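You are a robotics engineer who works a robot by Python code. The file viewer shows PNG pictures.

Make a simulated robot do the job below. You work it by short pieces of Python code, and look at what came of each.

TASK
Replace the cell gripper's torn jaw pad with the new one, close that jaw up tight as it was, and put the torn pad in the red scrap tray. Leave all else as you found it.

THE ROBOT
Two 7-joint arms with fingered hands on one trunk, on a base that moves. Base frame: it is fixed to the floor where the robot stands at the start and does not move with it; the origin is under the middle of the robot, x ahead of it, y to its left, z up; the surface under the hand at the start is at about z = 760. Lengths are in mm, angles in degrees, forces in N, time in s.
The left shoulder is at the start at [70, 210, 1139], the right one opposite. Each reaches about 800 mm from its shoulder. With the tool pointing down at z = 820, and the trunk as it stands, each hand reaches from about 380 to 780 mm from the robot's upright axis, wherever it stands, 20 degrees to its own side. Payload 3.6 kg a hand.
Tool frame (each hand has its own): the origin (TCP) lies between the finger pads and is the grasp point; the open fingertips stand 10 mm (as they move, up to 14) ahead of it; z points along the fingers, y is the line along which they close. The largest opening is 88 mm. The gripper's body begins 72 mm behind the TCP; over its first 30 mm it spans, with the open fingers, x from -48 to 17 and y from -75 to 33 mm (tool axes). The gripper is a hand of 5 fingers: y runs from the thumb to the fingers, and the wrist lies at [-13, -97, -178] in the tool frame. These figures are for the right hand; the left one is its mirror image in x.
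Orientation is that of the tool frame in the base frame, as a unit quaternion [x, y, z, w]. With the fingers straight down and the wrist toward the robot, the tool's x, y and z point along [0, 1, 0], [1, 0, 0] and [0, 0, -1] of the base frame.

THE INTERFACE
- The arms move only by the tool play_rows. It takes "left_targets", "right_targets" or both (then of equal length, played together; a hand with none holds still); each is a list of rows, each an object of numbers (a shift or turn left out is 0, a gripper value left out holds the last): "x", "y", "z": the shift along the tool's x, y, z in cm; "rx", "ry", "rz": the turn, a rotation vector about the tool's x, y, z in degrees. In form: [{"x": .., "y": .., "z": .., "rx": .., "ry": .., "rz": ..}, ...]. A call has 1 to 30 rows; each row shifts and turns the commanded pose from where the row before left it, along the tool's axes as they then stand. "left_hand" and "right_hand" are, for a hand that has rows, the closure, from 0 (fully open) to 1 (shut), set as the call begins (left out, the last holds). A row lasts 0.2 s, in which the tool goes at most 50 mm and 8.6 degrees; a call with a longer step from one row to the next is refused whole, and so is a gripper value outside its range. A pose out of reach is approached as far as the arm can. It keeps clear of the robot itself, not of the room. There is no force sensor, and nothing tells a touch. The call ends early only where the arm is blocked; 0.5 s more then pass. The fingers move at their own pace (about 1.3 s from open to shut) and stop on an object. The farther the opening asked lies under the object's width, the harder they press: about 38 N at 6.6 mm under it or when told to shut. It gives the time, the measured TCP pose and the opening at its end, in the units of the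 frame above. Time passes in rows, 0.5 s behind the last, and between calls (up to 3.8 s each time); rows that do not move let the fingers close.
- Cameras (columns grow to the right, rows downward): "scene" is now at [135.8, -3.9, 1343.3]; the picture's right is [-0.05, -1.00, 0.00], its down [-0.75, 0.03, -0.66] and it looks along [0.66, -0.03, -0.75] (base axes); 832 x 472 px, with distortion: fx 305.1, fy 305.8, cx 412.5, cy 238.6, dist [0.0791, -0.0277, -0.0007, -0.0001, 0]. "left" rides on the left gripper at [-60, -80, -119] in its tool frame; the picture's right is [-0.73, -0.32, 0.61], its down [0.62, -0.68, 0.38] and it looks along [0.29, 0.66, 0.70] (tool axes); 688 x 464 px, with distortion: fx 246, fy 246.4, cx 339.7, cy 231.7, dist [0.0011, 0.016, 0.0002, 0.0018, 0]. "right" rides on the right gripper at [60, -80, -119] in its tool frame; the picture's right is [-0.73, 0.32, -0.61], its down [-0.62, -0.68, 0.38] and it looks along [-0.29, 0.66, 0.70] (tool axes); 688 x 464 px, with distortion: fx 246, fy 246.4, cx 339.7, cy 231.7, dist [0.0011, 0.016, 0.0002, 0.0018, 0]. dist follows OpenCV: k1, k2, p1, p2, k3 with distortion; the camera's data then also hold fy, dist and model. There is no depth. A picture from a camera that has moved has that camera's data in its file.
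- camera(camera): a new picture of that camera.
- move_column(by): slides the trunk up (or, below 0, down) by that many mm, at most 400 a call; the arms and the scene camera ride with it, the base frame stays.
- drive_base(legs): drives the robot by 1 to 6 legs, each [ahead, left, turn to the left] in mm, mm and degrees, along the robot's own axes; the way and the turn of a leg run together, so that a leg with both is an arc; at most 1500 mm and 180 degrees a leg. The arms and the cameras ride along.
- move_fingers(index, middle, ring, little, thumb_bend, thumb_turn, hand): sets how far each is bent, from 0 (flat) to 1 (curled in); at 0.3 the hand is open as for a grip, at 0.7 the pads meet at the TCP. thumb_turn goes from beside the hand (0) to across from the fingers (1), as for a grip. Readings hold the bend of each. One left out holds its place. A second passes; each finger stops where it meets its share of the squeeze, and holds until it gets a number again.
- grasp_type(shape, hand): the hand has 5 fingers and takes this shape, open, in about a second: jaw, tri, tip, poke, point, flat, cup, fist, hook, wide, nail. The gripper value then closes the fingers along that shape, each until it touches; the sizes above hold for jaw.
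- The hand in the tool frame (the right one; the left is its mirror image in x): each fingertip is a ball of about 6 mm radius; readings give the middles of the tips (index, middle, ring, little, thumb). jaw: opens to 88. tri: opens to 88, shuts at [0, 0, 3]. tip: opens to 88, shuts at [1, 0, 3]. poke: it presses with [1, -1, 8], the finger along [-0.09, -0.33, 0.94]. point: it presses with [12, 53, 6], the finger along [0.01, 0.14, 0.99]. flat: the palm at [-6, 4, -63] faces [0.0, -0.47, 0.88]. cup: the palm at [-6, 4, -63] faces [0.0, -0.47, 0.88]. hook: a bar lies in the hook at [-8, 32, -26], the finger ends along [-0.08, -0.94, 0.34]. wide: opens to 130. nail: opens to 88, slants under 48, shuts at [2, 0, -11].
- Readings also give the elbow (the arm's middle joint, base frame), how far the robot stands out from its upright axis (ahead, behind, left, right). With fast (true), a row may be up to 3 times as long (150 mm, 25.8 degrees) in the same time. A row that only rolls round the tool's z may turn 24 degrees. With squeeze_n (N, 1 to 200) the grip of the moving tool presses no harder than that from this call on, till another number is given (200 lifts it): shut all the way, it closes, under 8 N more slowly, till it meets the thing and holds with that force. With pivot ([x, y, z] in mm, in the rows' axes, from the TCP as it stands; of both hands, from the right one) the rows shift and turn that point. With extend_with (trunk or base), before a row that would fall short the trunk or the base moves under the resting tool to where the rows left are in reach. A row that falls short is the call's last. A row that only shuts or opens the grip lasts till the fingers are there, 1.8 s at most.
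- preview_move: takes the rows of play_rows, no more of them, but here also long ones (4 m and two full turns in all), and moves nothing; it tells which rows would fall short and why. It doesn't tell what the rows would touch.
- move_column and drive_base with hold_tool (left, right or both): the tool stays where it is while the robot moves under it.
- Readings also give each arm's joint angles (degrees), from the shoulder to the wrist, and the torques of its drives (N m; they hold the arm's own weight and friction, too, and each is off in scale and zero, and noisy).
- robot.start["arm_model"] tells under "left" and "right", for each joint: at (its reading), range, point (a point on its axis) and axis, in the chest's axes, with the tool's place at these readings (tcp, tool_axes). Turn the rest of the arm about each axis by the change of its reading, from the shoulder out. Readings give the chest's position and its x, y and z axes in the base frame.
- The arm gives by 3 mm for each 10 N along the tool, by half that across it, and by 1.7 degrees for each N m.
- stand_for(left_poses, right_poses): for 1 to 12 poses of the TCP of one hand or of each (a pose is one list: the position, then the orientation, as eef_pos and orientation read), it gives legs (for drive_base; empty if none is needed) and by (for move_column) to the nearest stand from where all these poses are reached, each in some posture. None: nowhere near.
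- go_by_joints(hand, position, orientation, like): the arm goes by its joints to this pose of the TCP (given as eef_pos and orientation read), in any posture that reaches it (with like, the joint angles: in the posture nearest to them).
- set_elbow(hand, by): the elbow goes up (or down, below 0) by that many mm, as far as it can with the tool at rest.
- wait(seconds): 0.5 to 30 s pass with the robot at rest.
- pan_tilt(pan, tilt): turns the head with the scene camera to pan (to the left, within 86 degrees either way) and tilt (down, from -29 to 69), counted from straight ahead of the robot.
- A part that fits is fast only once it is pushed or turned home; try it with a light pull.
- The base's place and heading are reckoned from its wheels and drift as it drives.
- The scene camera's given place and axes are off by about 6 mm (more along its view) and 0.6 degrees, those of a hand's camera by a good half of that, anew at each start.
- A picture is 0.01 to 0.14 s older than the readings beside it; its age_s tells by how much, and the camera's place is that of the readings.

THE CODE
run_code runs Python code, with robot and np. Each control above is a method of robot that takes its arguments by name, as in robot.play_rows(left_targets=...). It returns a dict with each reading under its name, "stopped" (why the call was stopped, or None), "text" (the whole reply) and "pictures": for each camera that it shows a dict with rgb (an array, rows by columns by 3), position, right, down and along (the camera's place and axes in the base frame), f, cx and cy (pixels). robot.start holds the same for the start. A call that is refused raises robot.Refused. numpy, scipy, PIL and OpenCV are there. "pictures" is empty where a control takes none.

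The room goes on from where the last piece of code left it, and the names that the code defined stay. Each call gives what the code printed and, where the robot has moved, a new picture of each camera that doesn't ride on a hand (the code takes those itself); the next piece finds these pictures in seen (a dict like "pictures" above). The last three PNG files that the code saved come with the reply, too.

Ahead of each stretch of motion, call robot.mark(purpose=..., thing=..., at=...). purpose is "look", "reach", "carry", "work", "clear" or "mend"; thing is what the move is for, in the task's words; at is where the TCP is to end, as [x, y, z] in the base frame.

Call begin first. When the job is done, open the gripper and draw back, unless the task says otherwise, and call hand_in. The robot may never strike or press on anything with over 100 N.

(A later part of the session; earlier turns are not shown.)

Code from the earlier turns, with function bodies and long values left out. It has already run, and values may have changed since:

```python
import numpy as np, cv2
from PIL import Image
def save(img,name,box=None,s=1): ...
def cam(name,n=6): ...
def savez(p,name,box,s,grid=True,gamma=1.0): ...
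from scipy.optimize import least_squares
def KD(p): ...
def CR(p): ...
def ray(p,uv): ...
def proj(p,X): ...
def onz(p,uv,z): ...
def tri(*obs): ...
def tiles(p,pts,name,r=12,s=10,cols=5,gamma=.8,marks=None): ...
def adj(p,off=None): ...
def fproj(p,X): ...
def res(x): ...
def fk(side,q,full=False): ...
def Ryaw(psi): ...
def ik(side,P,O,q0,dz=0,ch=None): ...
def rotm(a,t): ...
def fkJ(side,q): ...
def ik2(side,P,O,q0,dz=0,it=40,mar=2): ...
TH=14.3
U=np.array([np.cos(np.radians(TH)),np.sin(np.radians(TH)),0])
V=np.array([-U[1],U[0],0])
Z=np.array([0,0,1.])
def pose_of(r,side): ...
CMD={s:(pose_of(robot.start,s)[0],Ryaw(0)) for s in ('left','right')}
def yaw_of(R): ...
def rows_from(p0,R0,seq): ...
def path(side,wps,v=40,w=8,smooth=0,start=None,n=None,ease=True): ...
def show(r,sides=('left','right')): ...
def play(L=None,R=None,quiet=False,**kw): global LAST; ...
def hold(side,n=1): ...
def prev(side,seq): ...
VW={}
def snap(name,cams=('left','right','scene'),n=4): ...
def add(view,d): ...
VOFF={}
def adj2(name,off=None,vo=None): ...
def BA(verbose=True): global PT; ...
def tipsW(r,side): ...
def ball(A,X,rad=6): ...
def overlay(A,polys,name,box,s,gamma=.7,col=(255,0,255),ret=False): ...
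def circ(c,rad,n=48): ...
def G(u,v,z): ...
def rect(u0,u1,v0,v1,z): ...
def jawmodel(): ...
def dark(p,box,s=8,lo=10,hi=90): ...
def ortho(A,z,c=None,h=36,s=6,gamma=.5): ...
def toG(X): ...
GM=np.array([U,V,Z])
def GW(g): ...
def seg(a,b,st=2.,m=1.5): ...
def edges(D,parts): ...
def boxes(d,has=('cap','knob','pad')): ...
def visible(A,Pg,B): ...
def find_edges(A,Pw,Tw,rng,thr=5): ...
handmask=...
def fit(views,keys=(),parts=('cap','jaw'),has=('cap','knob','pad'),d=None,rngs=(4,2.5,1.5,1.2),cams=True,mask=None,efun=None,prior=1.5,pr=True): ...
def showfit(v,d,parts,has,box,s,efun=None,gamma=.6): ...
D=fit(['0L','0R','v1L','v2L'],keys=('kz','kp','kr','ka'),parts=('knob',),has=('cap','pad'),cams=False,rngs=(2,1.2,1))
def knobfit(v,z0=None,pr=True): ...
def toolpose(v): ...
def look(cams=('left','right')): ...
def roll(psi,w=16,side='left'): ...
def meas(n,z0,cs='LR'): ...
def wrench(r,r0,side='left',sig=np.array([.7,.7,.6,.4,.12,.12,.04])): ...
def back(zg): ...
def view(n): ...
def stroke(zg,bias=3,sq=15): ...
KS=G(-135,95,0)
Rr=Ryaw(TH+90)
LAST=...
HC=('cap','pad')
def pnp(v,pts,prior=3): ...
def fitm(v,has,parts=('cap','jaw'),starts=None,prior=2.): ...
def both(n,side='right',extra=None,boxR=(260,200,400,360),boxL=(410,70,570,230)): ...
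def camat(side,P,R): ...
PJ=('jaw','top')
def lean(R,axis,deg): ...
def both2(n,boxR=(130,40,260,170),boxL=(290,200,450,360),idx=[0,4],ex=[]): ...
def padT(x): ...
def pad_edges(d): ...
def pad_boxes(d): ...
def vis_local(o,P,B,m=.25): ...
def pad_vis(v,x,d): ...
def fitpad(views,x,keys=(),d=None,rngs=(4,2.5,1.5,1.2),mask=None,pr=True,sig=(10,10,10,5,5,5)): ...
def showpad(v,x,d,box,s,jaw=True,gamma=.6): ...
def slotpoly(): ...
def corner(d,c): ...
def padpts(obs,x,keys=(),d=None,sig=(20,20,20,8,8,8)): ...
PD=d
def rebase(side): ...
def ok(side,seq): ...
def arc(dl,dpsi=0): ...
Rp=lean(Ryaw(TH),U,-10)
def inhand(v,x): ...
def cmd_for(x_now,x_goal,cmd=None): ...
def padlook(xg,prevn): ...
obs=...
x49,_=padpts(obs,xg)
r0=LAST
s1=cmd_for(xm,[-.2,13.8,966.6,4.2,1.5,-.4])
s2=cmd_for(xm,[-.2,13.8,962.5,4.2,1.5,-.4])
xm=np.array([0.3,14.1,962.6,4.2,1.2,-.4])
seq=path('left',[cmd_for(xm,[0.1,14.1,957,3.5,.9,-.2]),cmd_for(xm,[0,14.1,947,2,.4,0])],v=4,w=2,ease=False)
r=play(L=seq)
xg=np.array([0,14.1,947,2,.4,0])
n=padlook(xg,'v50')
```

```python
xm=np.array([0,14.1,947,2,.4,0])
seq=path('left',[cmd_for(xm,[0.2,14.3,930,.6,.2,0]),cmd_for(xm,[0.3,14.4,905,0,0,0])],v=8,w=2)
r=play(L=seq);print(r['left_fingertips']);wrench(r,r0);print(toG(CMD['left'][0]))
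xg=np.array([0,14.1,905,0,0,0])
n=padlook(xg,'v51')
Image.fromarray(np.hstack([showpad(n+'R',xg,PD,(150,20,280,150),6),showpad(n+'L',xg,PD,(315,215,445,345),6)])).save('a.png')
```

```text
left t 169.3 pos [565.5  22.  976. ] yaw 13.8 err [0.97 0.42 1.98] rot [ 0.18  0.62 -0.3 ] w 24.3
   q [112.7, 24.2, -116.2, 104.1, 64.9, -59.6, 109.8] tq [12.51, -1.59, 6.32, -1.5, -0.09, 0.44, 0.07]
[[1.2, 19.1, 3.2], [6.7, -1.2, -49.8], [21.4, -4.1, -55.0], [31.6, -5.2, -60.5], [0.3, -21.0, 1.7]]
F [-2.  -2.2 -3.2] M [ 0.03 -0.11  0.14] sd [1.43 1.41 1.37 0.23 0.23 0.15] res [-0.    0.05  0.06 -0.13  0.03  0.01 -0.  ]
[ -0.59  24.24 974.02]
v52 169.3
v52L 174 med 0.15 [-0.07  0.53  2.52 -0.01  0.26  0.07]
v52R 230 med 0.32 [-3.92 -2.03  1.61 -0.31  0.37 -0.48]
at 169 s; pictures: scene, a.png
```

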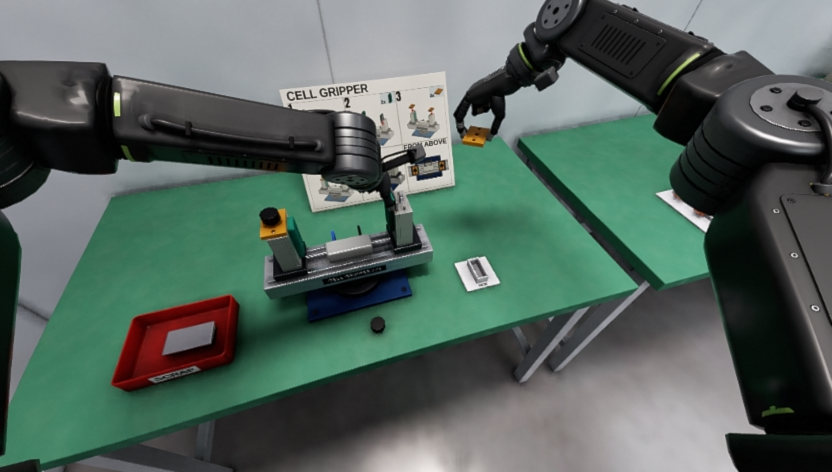

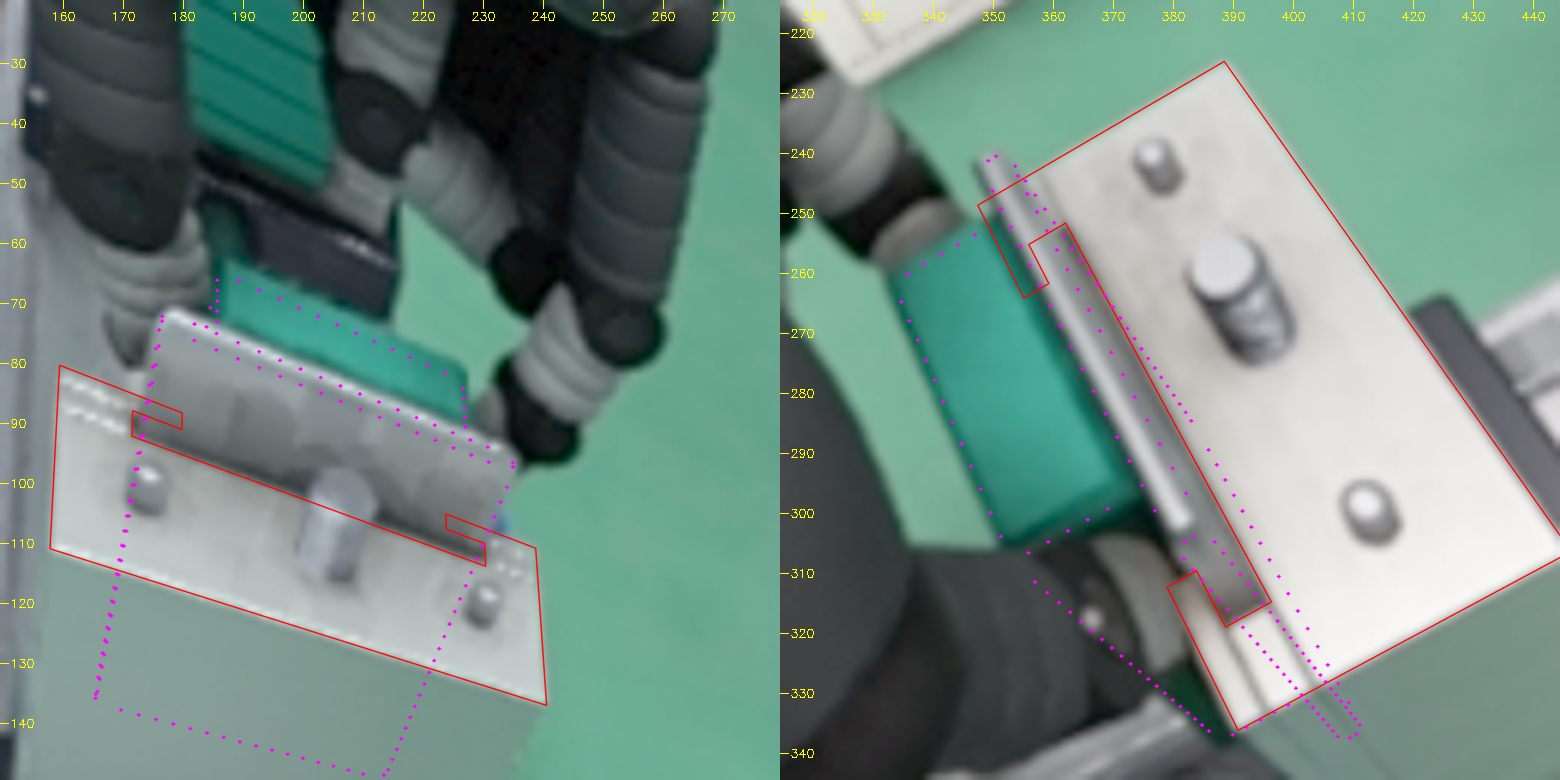

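```python
Pc,Rc=CMD['left']
seq=[(Pc+2.0*V+0.5*U+0.3*Z,Rc),(Pc+2.2*V+.5*U-3*Z,Rc),(Pc+2.2*V+.5*U-7*Z,Rc)]
r=play(L=seq);print(r['left_fingertips']);wrench(r,r0);print(toG(CMD['left'][0]))
xg=np.array([0,14.1,898,0,0,0])
n=padlook(xg,'v52')
Image.fromarray(np.hstack([showpad(n+'R',xg,PD,(150,20,280,150),6),showpad(n+'L',xg,PD,(315,215,445,345),6)])).save('a.png')
```

```text
left t 170.2 pos [565.5  24.5 972.5] yaw 13.5 err [1.03 0.67 5.48] rot [-0.11  0.38 -0.6 ] w 24.3
   q [112.2, 24.7, -116.3, 104.4, 64.0, -59.1, 110.0] tq [8.21, -1.09, 2.06, -0.42, 0.68, -0.19, -0.13]
[[1.2, 19.1, 3.2], [6.7, -1.2, -49.8], [21.4, -4.1, -55.0], [31.6, -5.2, -60.5], [-0.5, -20.8, 2.2]]
F [ -2.3   0.4 -12.3] M [-0.06 -0.13  0.07] sd [1.44 1.41 1.38 0.23 0.23 0.15] res [-0.21 -0.14  0.33 -0.2   0.03 -0.01 -0.  ]
[ -0.09  26.44 967.02]
v53 170.2
v53L 176 med 0.15 [-0.92  0.09  1.67  0.02  0.3   0.  ]
v53R 230 med 0.32 [-3.35 -1.58 -0.66 -0.35  0.45 -0.53]
at 170 s; pictures: scene, a.png
```

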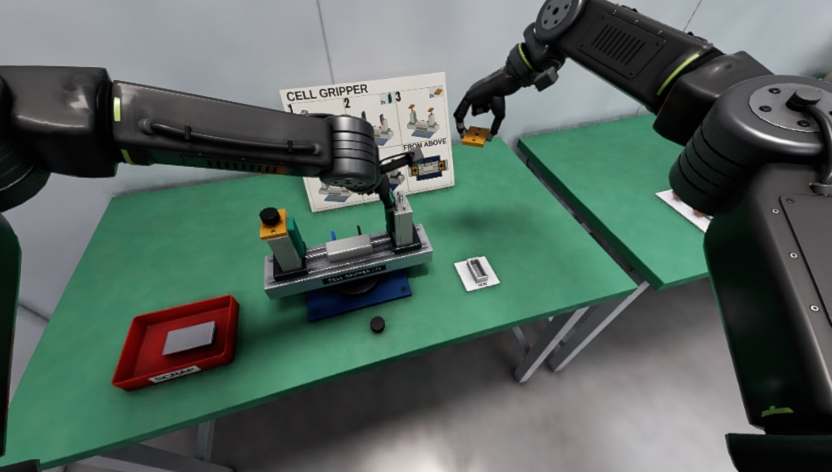

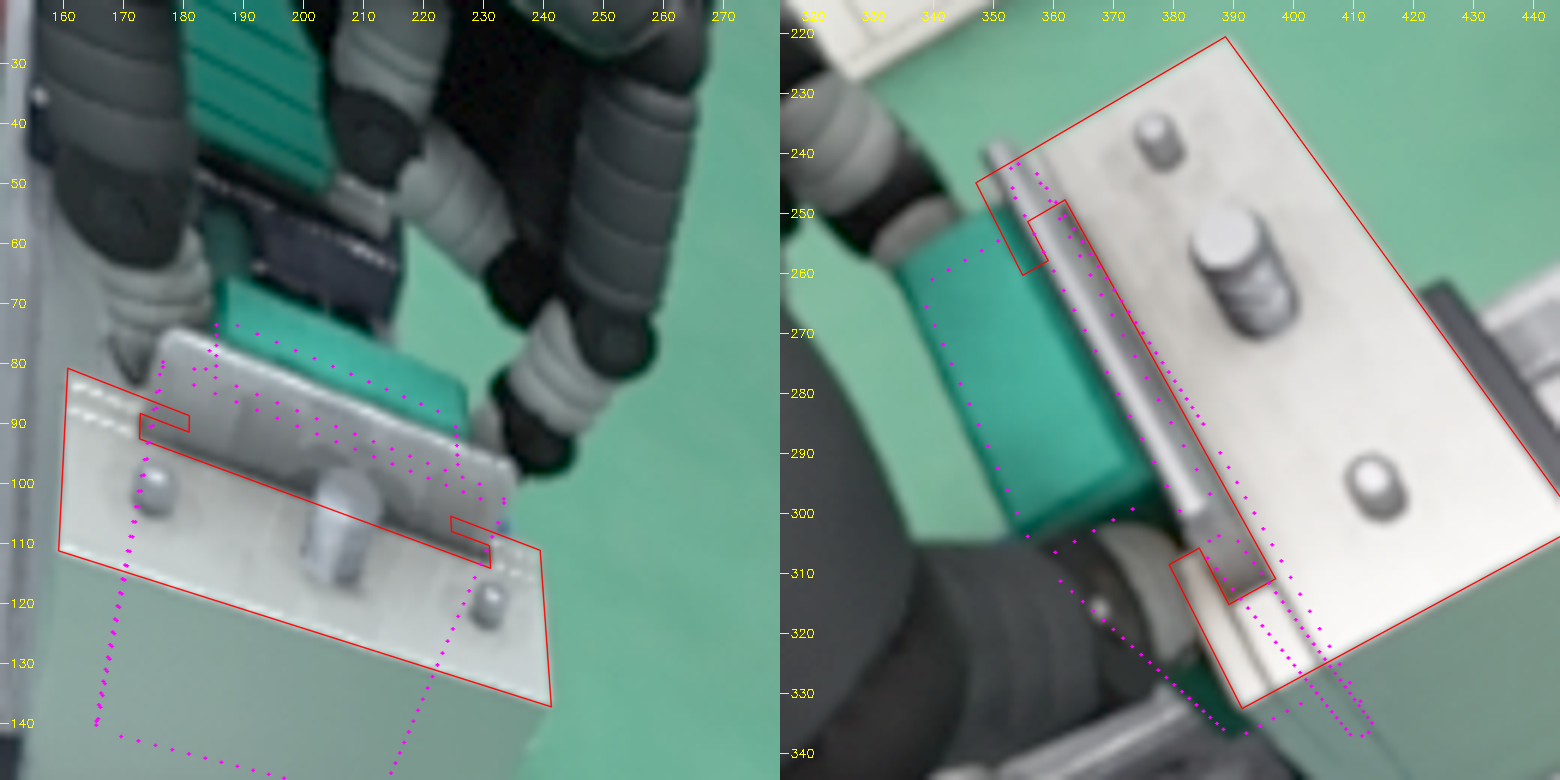

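```python
Pc,Rc=CMD['left']
r=play(L=[(Pc+4.5*Z,Rc)],quiet=True)
r=play(L=hold('left'),left_hand=0.5);print(r['left_fingertips']);wrench(r,r0)
xg=np.array([0,14.1,885.7,0,0,0])
n=padlook(xg,'v53')
Image.fromarray(np.hstack([showpad(n+'R',xg,PD,(150,20,280,150),6),showpad(n+'L',xg,PD,(315,215,445,345),6)])).save('a.png')
```

```text
left t 172.7 pos [564.7  24.6 971.7] yaw 14.1 err [0.23 0.77 0.18] rot [-0.1   0.14  0.01] w 44.8
   q [112.0, 24.7, -116.2, 104.8, 63.3, -59.6, 111.1] tq [14.04, -0.15, 6.29, -1.97, -0.34, 0.03, -0.05]
[[0.1, 28.2, 3.5], [7.0, -2.9, -40.4], [21.1, -6.4, -47.2], [31.2, -7.5, -52.0], [-1.2, -27.8, 1.7]]
F [-2.8  1.2 -0.2] M [-0.03 -0.14 -0.01] sd [1.44 1.42 1.38 0.23 0.23 0.15] res [-0.15 -0.09  0.25 -0.19  0.03 -0.   -0.  ]
v54 172.7
v54L 174 med 0.15 [-0.53  0.85  1.49  0.02  0.31  0.02]
v54R 228 med 0.35 [-3.4  -3.52  0.67 -0.41  0.41 -0.54]
at 173 s; pictures: scene, a.png
```

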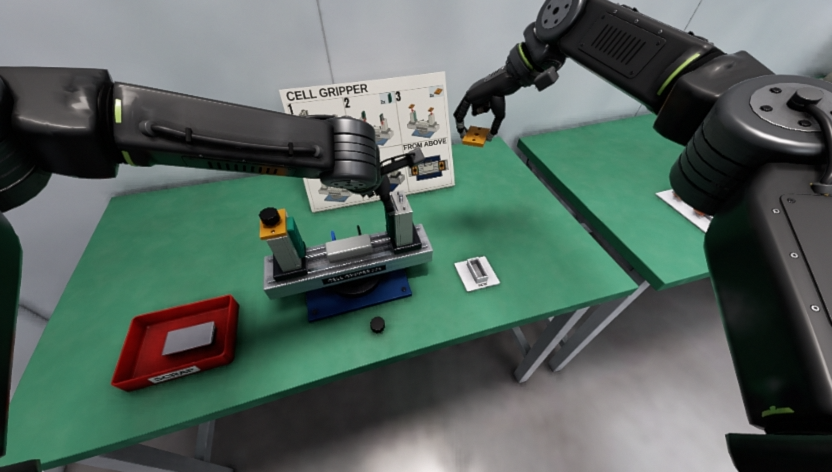

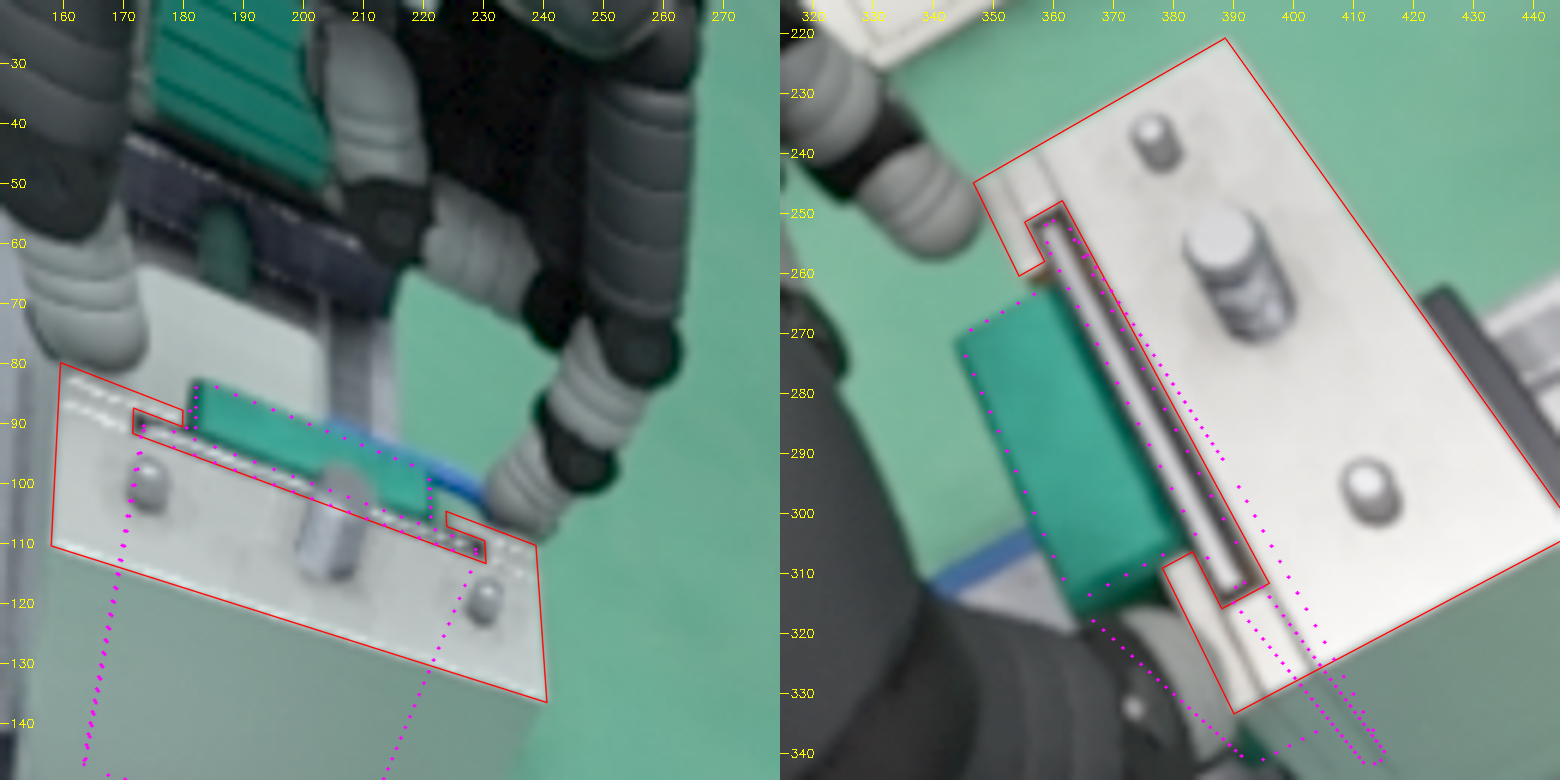

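```python
Image.fromarray(np.hstack([overlay(adj2(v),slotpoly(),'',(150,70,250,145),7,gamma=.7,ret=True,col=(255,0,0)) for v in ('v34R','v54R')])).save('b.png')
robot.mark(purpose='carry',thing="cap plate of the jaw",at=[571,-2,973])
sl=path('left',[(G(-3,35,1000),Rp),(G(-60,120,1020),Ryaw(TH))],v=28,smooth=2)
sr=path('right',[(G(8,-25,1025),Ryaw(98)),(G(-0.3,-0.7,1003),Rr),(G(-0.3,-0.7,991),Rr)],v=22,w=6,smooth=2.5)
print(len(sl),len(sr),[toG(p).round().tolist() for p,R in sr])
if ok('left',sl) and ok('right',sr):
    r=play(L=sl,R=hold('right',2)+sr);print(r['right_fingertips'])
    n=look(('left','right','scene'));print(n)
    VOFF[n+'R']=VOFF['v29R'].copy();VOFF[n+'L']=VOFF['v29L'].copy()
    both(n,extra=[],boxL=(410,50,570,210))
```

```text
6 11 [[57.0, -161.0, 1039.0], [50.0, -142.0, 1037.0], [43.0, -123.0, 1035.0], [36.0, -104.0, 1033.0], [30.0, -85.0, 1031.0], [23.0, -67.0, 1029.0], [16.0, -48.0, 1027.0], [10.0, -30.0, 1023.0], [4.0, -15.0, 1014.0], [1.0, -5.0, 999.0], [-0.0, -1.0, 991.0]]
left t 176.9 pos [ 484.7   99.8 1021. ] yaw 14.0 err [1.4  0.11 1.  ] rot [-0.18  0.14 -0.33] w 44.8
   q [129.6, 30.9, -122.0, 121.8, 76.1, -71.2, 104.7] tq [11.47, -1.2, 5.44, -2.55, -0.36, -0.11, -0.03]
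right t 176.9 pos [570.4  -2.7 991.1] yaw 104.2 err [-0.57 -0.18  0.1 ] rot [ 0.1   0.13 -0.05] w 35.2
   q [96.9, 16.9, -97.8, 60.5, 132.3, -71.5, -67.2] tq [15.6, 0.66, 5.43, 0.51, 0.44, 0.17, 0.14]
[[6.9, 25.1, 2.9], [-7.3, 25.3, 2.5], [-21.3, -2.8, -55.1], [-30.9, -4.2, -59.3], [0.5, -22.4, 1.9]]
v55
[array([ -7.78,  24.38, 988.27]), array([  6.43,  24.57, 988.64]), array([ -1.42, -23.13, 989.15])]
at 177 s; pictures: scene, b.png, a.png
```

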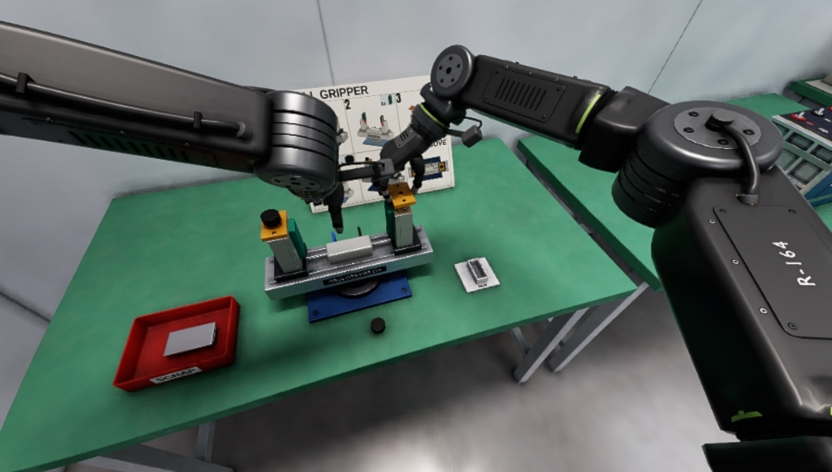

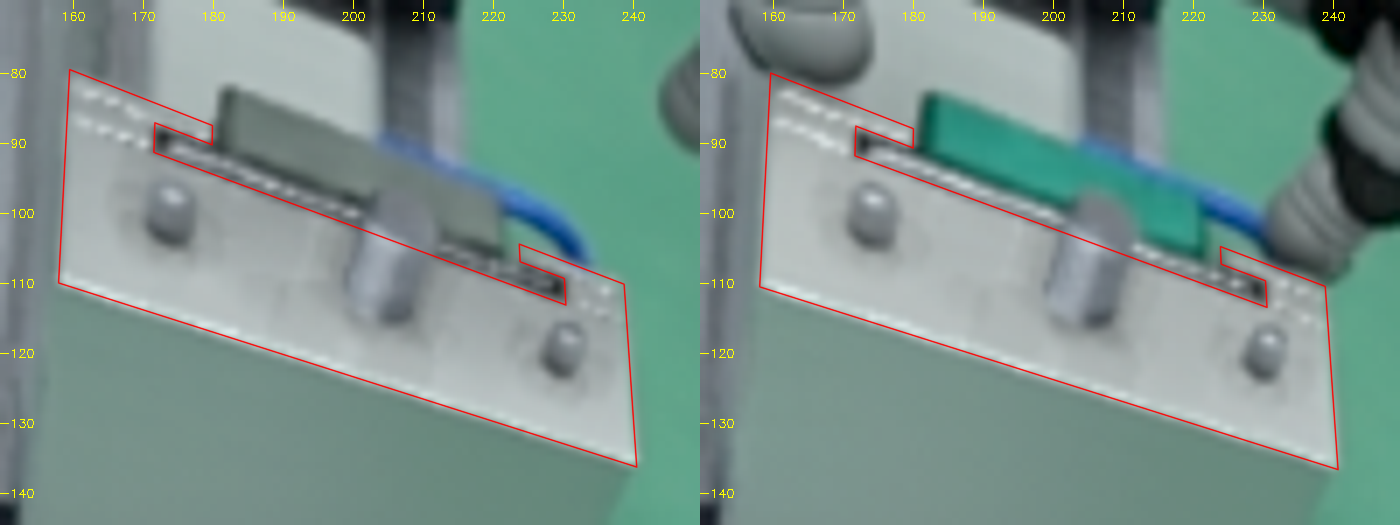

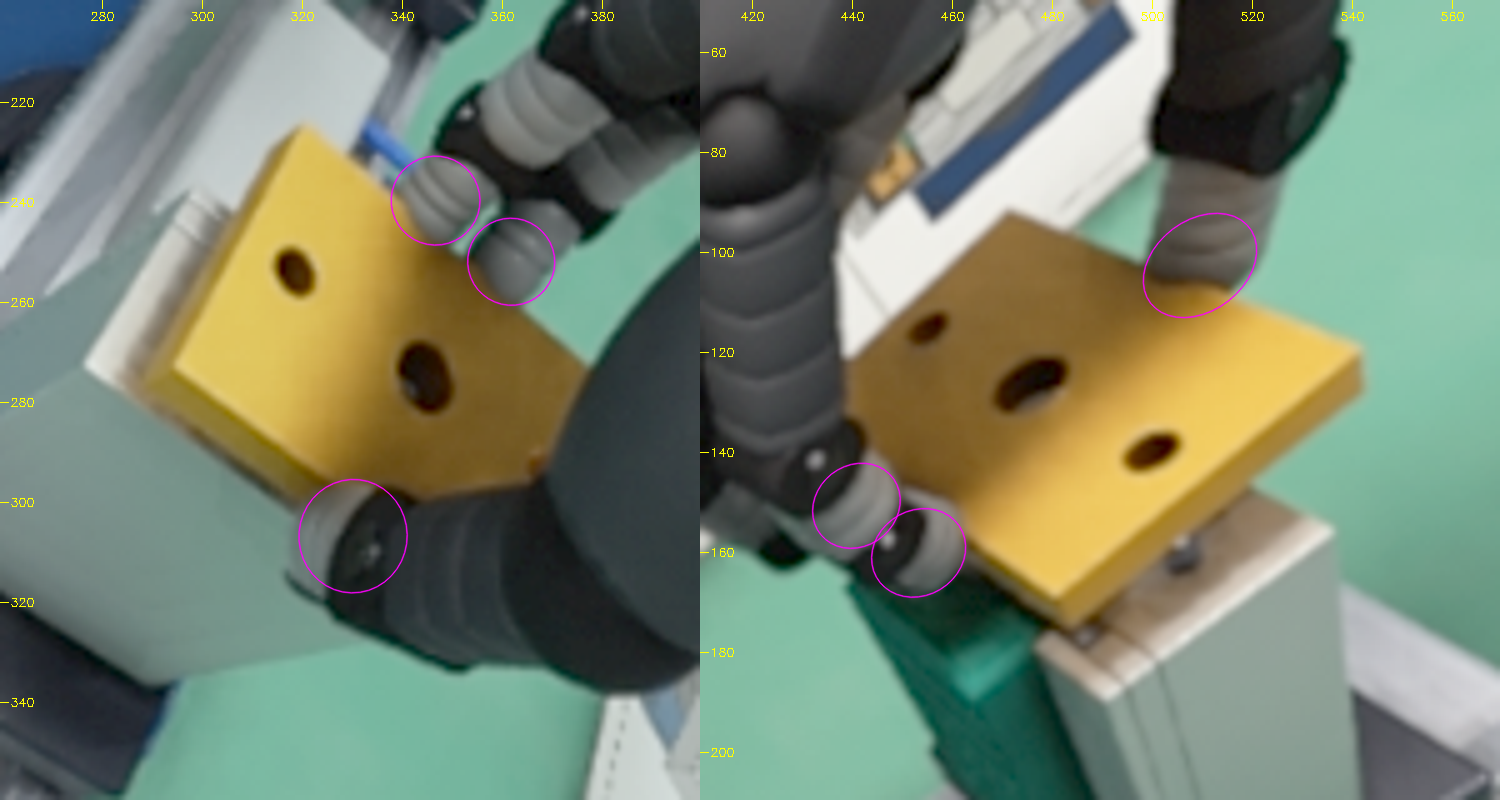

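```python
def cap_edges(x):
    E=[]
    def S(a,b,n,m=.08):
        a=np.array(a,float);b=np.array(b,float);t=np.linspace(m,1-m,n)[:,None];E.append((a+t*(b-a),np.tile((b-a)/np.linalg.norm(b-a),(n,1))))
    def C(cu,r,n):
        t=np.linspace(0,2*np.pi,n,endpoint=False);E.append((np.stack([cu+r*np.cos(t),r*np.sin(t),0*t],1),np.stack([-np.sin(t),np.cos(t),0*t],1)))
    for z in (0,-7.9):
        for s in (-1,1): S((-30,20*s,z),(30,20*s,z),20);S((30*s,-20,z),(30*s,20,z),16)
    C(22.1,3,16);C(-22.1,3,16);C(0,4.4,20)
    P=np.vstack([e[0] for e in E]);T=np.vstack([e[1] for e in E]);R,t=padT(x);return P,P@R.T+t,T@R.T
def fitcap(views,x,rngs=(3,2,1.2,1)):
    x=np.array(x,float);xi=x.copy()
    for rng in rngs:
        P,Pg,Tg=cap_edges(x);R,t=padT(x);M=[]
        for v in views:
            A=adj2(v);q,n_,o,w=find_edges(A,GW(Pg),Tg@GM,rng);o&=vis_local(R.T@(toG(A['position'])-t),P,np.array([(-30,30,-20,20,-7.9,0)]))&~handmask(v,q);M.append((A,q[o],n_[o],w[o],o))
        def res(y):
            W=GW(cap_edges(y)[1]);r=[(y-xi)/3]
            for A,q,n_,w,o in M:
                e=((fproj(A,W[o])-q)*n_).sum(1)/(rng*.25);r.append(w*np.sign(e)*np.sqrt(np.log1p(e*e)))
            return np.concatenate(r)
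        x=least_squares(res,x,x_scale='jac',max_nfev=30).x
    print(views,'cap',x);return x
def capcam(n,ztop):
    d=dict(D,cz=ztop)
    for c in 'LR': fit([n+c],parts=PJ,has=('cap','pad'),d=d,rngs=(3,2,1.2,1),prior=2)
def showcap(n,x,name='a.png'):
    ims=[]
    for c,box in (('R',(220,200,400,360)),('L',(430,80,590,240))):
        A=adj2(n+c);im=overlay(A,slotpoly()+[[G(u,v,874.1),G(u,v,964.3)] for u,v in ((-31.9,-13.1),(-31.9,19.7),(31.9,-13.1))],'',box,4.6,gamma=.6,ret=True,col=(255,0,0))
        for q in (fproj(A,GW(cap_edges(x)[1]))+.5-box[:2])*4.6-.5: cv2.circle(im,(int(q[0]*16),int(q[1]*16)),18,(255,0,255),-1,cv2.LINE_AA,4)
        ims.append(im)
    Image.fromarray(np.hstack(ims)).save(name)
for n_,z in (('v31',972.2),('v32',975),('v33',996.5),('v55',990.5)):
    capcam(n_,z);xs=[fitcap([n_+c],[0,0,z,0,0,0]) for c in 'LR'];xc=fitcap([n_+'L',n_+'R'],[0,0,z,0,0,0])
showcap('v55',xc)
```

```text
v31L 146 med 0.28 [ 2.31 -2.9  -2.3  -0.48 -0.71  0.4 ]
v31R 116 med 0.24 [-3.49  2.42  3.    0.38 -0.24 -0.19]
['v31L'] cap [  1.27  -0.68 971.53  -0.4   -0.48   0.73]
['v31R'] cap [  1.72   3.26 967.19   2.14   1.58   1.03]
['v31L', 'v31R'] cap [  0.49  -0.29 972.5   -1.01   0.14   0.4 ]
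v32L 152 med 0.26 [ 2.32 -3.02 -2.11 -0.49 -0.67  0.42]
v32R 145 med 0.31 [-3.08 -2.77 -3.29 -0.13  0.28  0.07]
['v32L'] cap [  1.24  -0.62 973.58   0.14  -1.1    1.87]
['v32R'] cap [ -2.72  -2.81 979.12   4.72   4.51   2.17]
['v32L', 'v32R'] cap [  0.12  -0.07 975.02   0.66  -0.6    2.  ]
v33L 159 med 0.31 [ 1.67 -2.02 -0.7  -0.33 -0.38  0.27]
v33R 188 med 0.29 [-4.52  0.08 -0.83 -0.02  0.39  0.  ]
['v33L'] cap [  1.29  -0.52 994.58  -1.72   0.18   0.97]
['v33R'] cap [  0.24   0.19 995.23  -0.42  -0.2   -0.28]
['v33L', 'v33R'] cap [ -0.01  -0.09 995.76  -0.61   0.71   0.43]
v55L 156 med 0.34 [ 1.39 -1.32 -1.8  -0.37 -0.62  0.28]
v55R 181 med 0.30 [-4.48 -0.46  0.31 -0.13  0.37  0.04]
['v55L'] cap [ -0.43   0.33 990.23   0.05   1.44   0.69]
['v55R'] cap [  0.64   0.24 988.25  -0.9    0.46  -0.01]
['v55L', 'v55R'] cap [  0.34  -0.24 989.13  -0.86   1.01   0.4 ]
at 177 s; pictures: a.png
```

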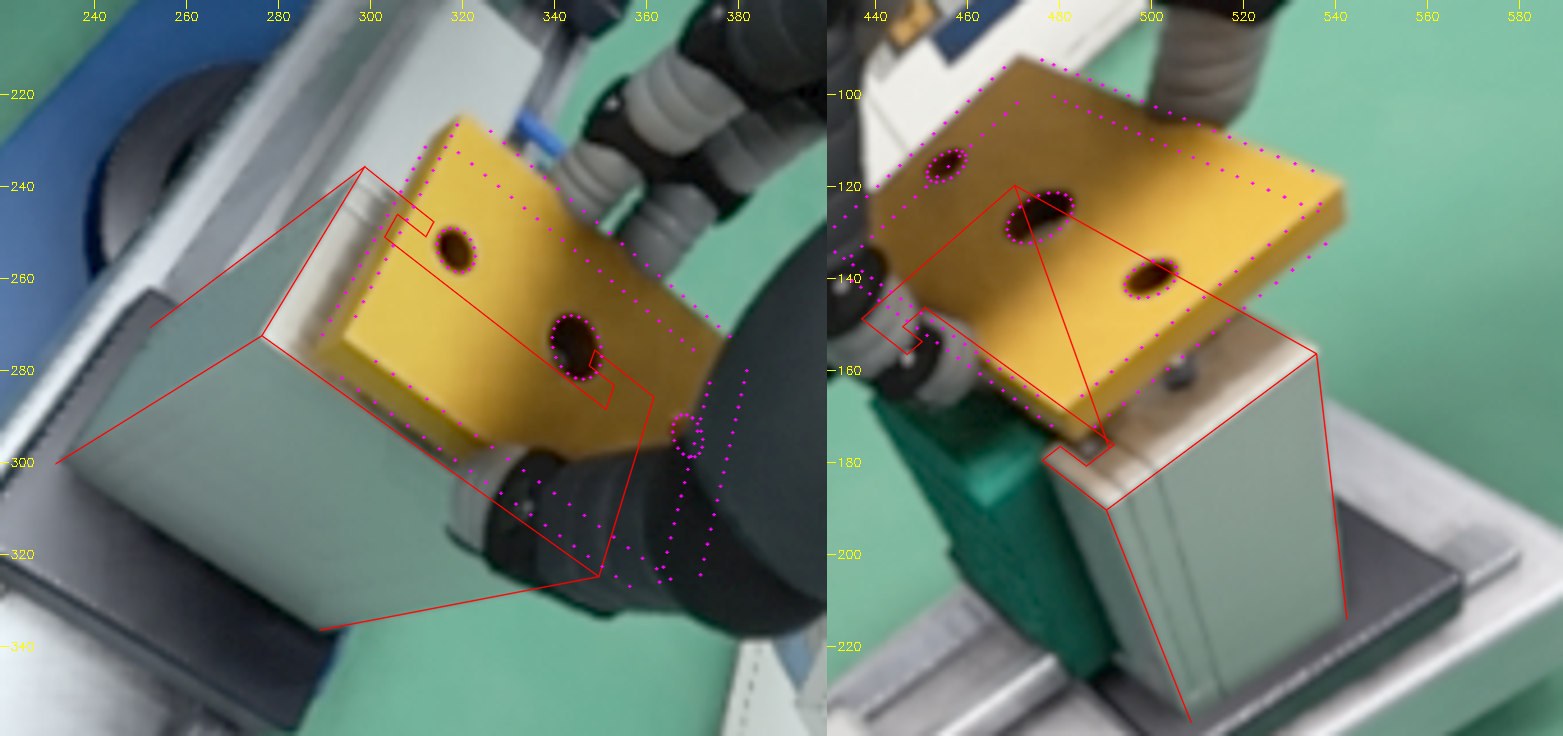

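```python
r0=LAST
r=play(R=path('right',[(G(-0.4,-0.6,984),Rr)],v=3.5,ease=False));w=wrench(r,r0,'right')
if w[2]>-4:
    r=play(R=path('right',[(G(-0.4,-0.6,977.5),Rr)],v=3.3,ease=False));w=wrench(r,r0,'right')
print(r['right_fingertips'])
n=look(('left','right'));print(n)
VOFF[n+'R']=VOFF['v55R'].copy();VOFF[n+'L']=VOFF['v55L'].copy()
both(n,extra=[])
```

```text
right t 178.0 pos [570.9  -3.  984.4] yaw 104.2 err [ 0.06 -0.55  0.4 ] rot [ 0.1   0.13 -0.05] w 35.2
   q [96.2, 16.9, -97.8, 60.6, 131.9, -71.1, -67.4] tq [15.29, -0.67, 5.2, 0.08, 0.4, 0.3, 0.15]
F [ 1.3  1.4 -0.9] M [-0.13  0.14  0.06] sd [1.49 1.06 1.09 0.21 0.26 0.16] res [-0.05  0.82  0.1   0.43 -0.    0.04 -0.  ]
right t 178.8 pos [569.9  -1.3 978.4] yaw 104.2 err [-0.94  1.15  0.9 ] rot [ 0.1   0.13 -0.05] w 35.0
   q [95.6, 16.9, -97.8, 60.7, 131.6, -70.6, -67.6] tq [15.22, 0.58, 5.16, 0.79, 0.42, 0.28, 0.15]
F [-0.1  0.6 -1. ] M [ 0.01 -0.05 -0.06] sd [1.49 1.06 1.09 0.21 0.26 0.16] res [-0.09 -0.21  0.07 -0.15  0.   -0.01 -0.  ]
[[6.6, 24.3, 3.0], [-7.3, 25.3, 2.5], [-21.3, -2.8, -55.1], [-30.9, -4.2, -59.3], [-0.1, -22.6, 3.4]]
v56
[array([ -7.62,  25.06, 975.47]), array([  6.29,  26.05, 975.94]), array([ -0.96, -21.84, 974.95])]
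at 179 s; pictures: scene, a.png
```

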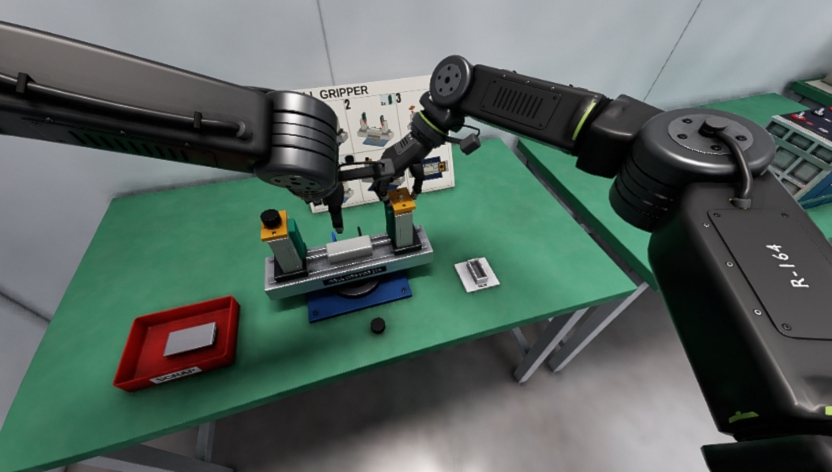

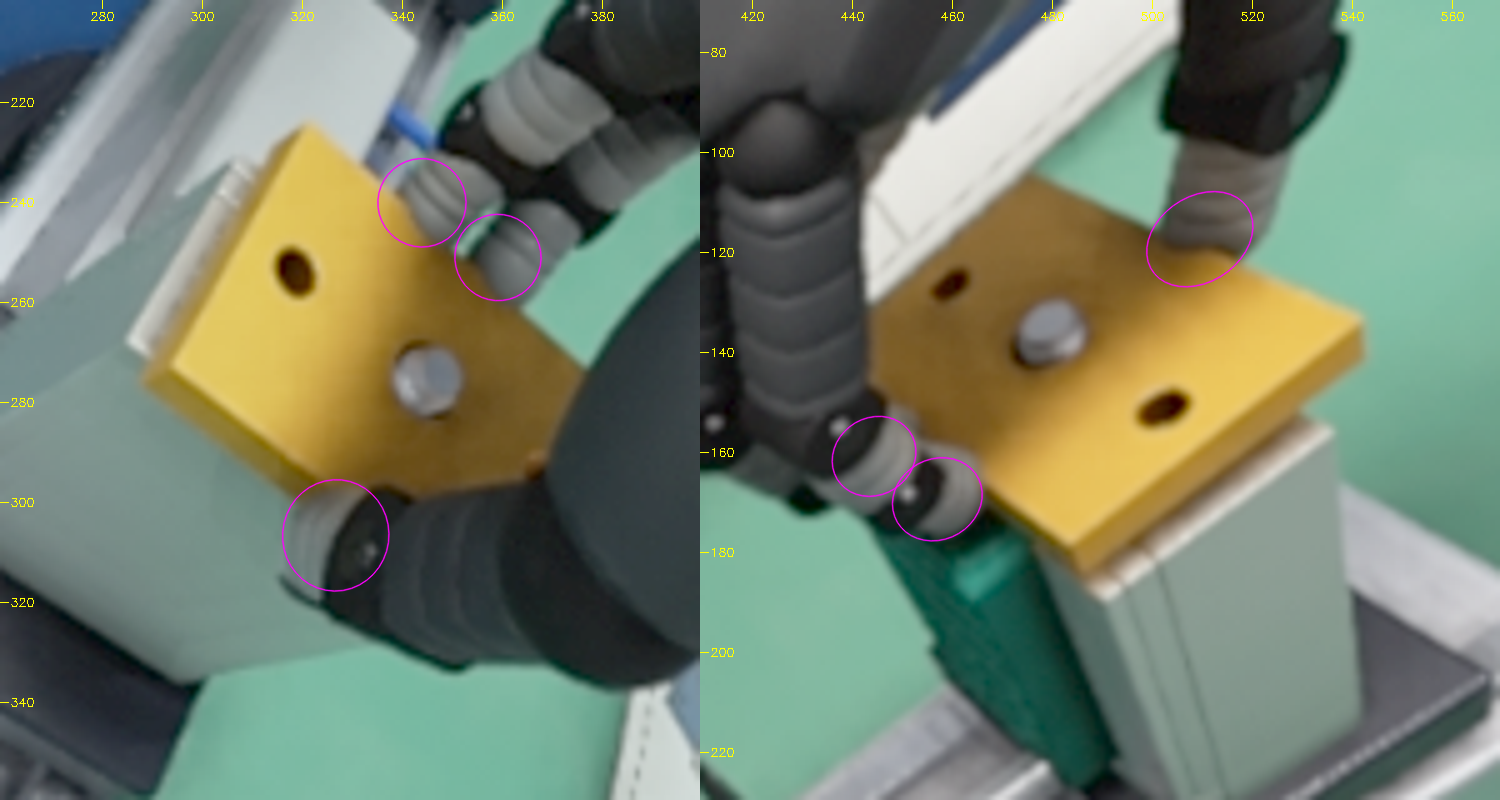

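```python
r=play(R=path('right',[(G(-0.4,-0.6,972.5),Rr)],v=2.5,ease=False));w=wrench(r,r0,'right')
print(r['right_fingertips'])
n=look(('left','right'));print(n)
VOFF[n+'R']=VOFF['v55R'].copy();VOFF[n+'L']=VOFF['v55L'].copy()
both(n,extra=[])
```

```text
right t 179.5 pos [570.1  -2.2 974.4] yaw 104.2 err [-0.74  0.25  1.9 ] rot [ 0.1   0.13 -0.05] w 35.0
   q [95.1, 16.9, -97.8, 60.8, 131.3, -70.3, -67.7] tq [14.77, -0.44, 5.36, 1.16, 0.45, 0.16, 0.2]
F [-0.9  1.6 -1.5] M [-0.15 -0.06 -0.06] sd [1.49 1.06 1.09 0.21 0.26 0.16] res [ 0.    0.14 -0.26 -0.08  0.04  0.01 -0.  ]
[[6.6, 24.3, 3.0], [-7.3, 25.3, 2.5], [-21.3, -2.8, -55.1], [-30.9, -4.2, -59.3], [-0.1, -22.6, 3.4]]
v57
[array([ -7.64,  24.14, 971.47]), array([  6.26,  25.13, 971.94]), array([ -0.99, -22.77, 970.95])]
at 180 s; pictures: scene, a.png
```

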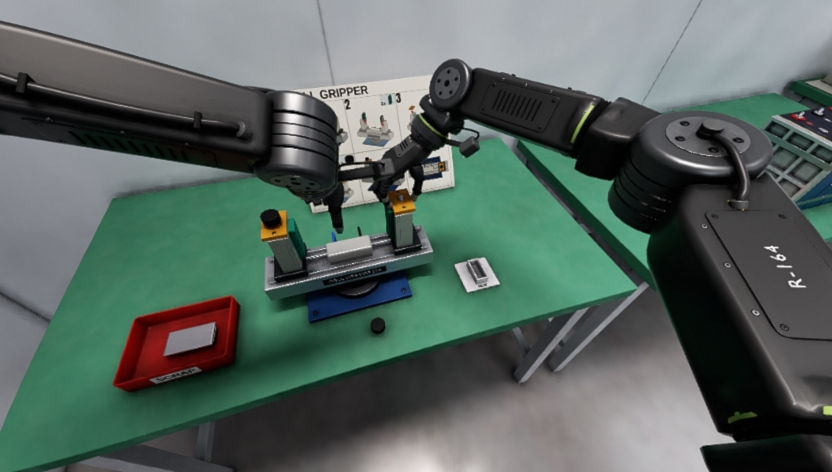

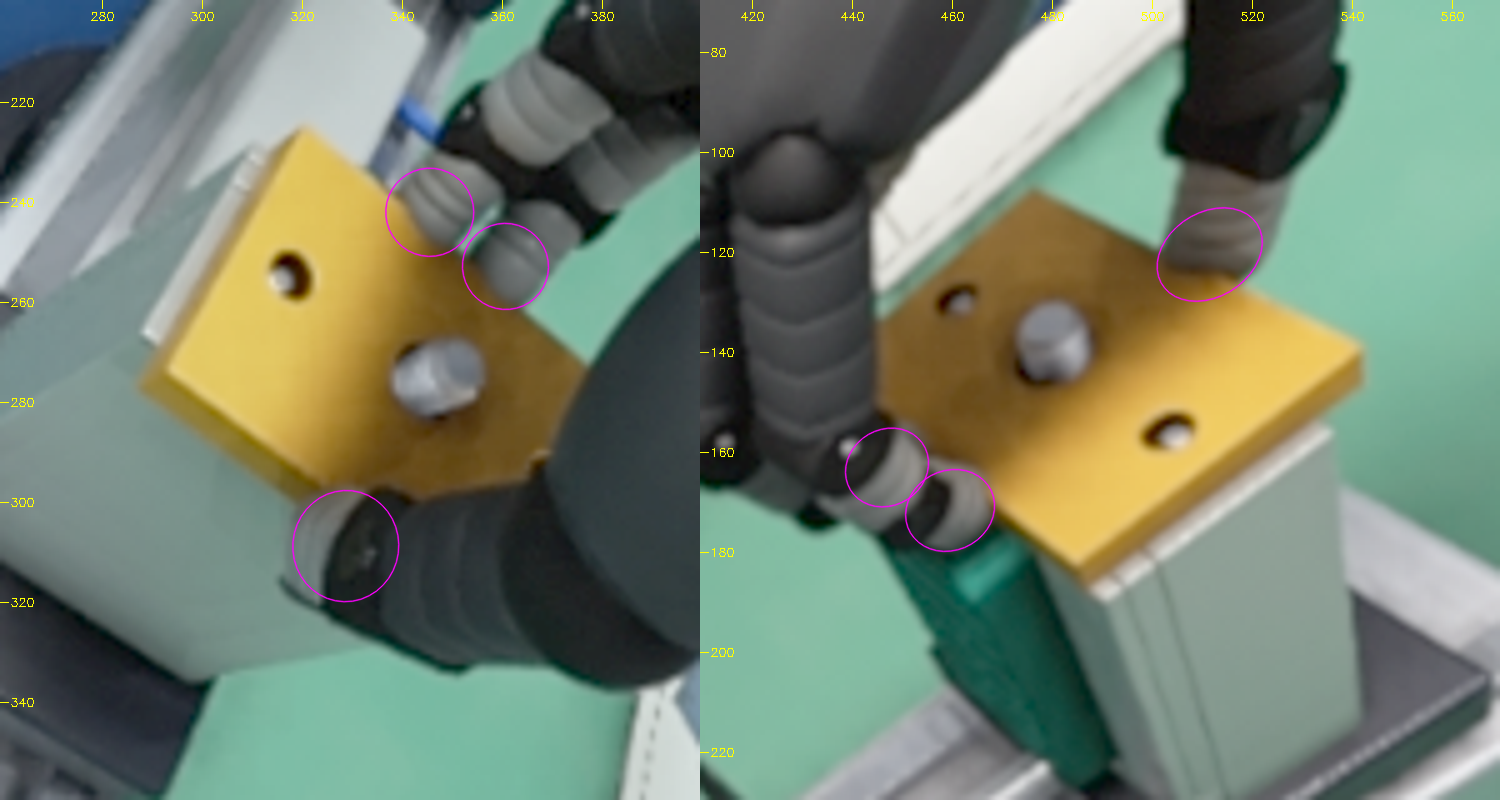

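```python
robot.mark(purpose='clear',thing="cap plate of the jaw",at=G(40,-230,1050).round().tolist())
r=play(R=[(G(-0.4,-0.6,973.3),Rr)],right_hand=0.36,quiet=True);print(r['right_fingertips'],r['right_grip_width'])
if r['right_grip_width']<50: r=play(R=hold('right'),right_hand=0.36,quiet=True);print(r['right_grip_width'])
robot.mark(purpose='reach',thing="knob",at=[417,57,776])
r=robot.grasp_type(shape='tri',hand='left');LAST=r
RW2=(G(40,-230,1050),Ryaw(68))
sr=path('right',[(G(0,-3,1020),Ryaw(103)),RW2],v=28,w=6,smooth=2)
sl=path('left',[(G(-118,108,975),Ryaw(5)),(KS+[0,0,870],Ryaw(-15)),(KS+[0,0,806],Ryaw(-15))],v=28,smooth=3)
print(len(sl),len(sr),[toG(p).round().tolist() for p,R in sr[:4]])
if ok('left',sl) and ok('right',sr):
    r=play(L=sl,R=sr,left_hand=0.42);print(r['left_fingertips'])
    n=look(('left','right','scene'));print(n)
    VOFF[n+'R']=np.array([-4,-1,0,-.2,.3,-.3]);fitm(n+'R',HC,starts=5)
    Image.fromarray(showfit(n+'R',D,('cap','jaw'),HC,(170,40,320,200),6)).save('b.png')
    savez(VW[n+'L'],'a.png',(290,210,450,370),5,gamma=.5)
```

```text
[[7.4, 33.7, 3.7], [-7.5, 33.5, 2.4], [-21.2, -5.0, -47.9], [-29.7, -8.1, -53.7], [-0.2, -35.9, 4.0]] 58.5
10 11 [[-0.0, -1.0, 987.0], [1.0, -7.0, 1011.0], [4.0, -26.0, 1023.0], [9.0, -53.0, 1027.0]]
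left t 185.6 pos [415.9  56.7 808.5] yaw -15.4 err [-0.9  -0.24  2.5 ] rot [ 0.09  0.07 -0.37] w 51.2
   q [94.7, 29.4, -128.6, 127.5, 27.5, -64.3, 107.7] tq [12.14, -0.58, 5.24, 0.56, -0.33, -0.13, -0.02]
right t 185.6 pos [ 665.6 -213.8 1050.2] yaw 68.1 err [-1.05  0.96  0.2 ] rot [-0.13 -0.09  0.1 ] w 58.5
   q [102.5, 28.4, -100.3, 39.1, 131.8, -76.1, -60.3] tq [15.97, -1.24, 3.91, 0.4, 0.34, 0.34, 0.15]
[[-7.4, 31.3, 2.6], [6.7, 30.6, 2.9], [21.1, -5.6, -46.6], [31.2, -7.5, -52.0], [0.4, -31.7, 2.7]]
v58
v58R score 181 [-3.73 -2.99 -0.72 -0.6   0.3  -0.6 ]
at 186 s; pictures: scene, b.png, a.png
```

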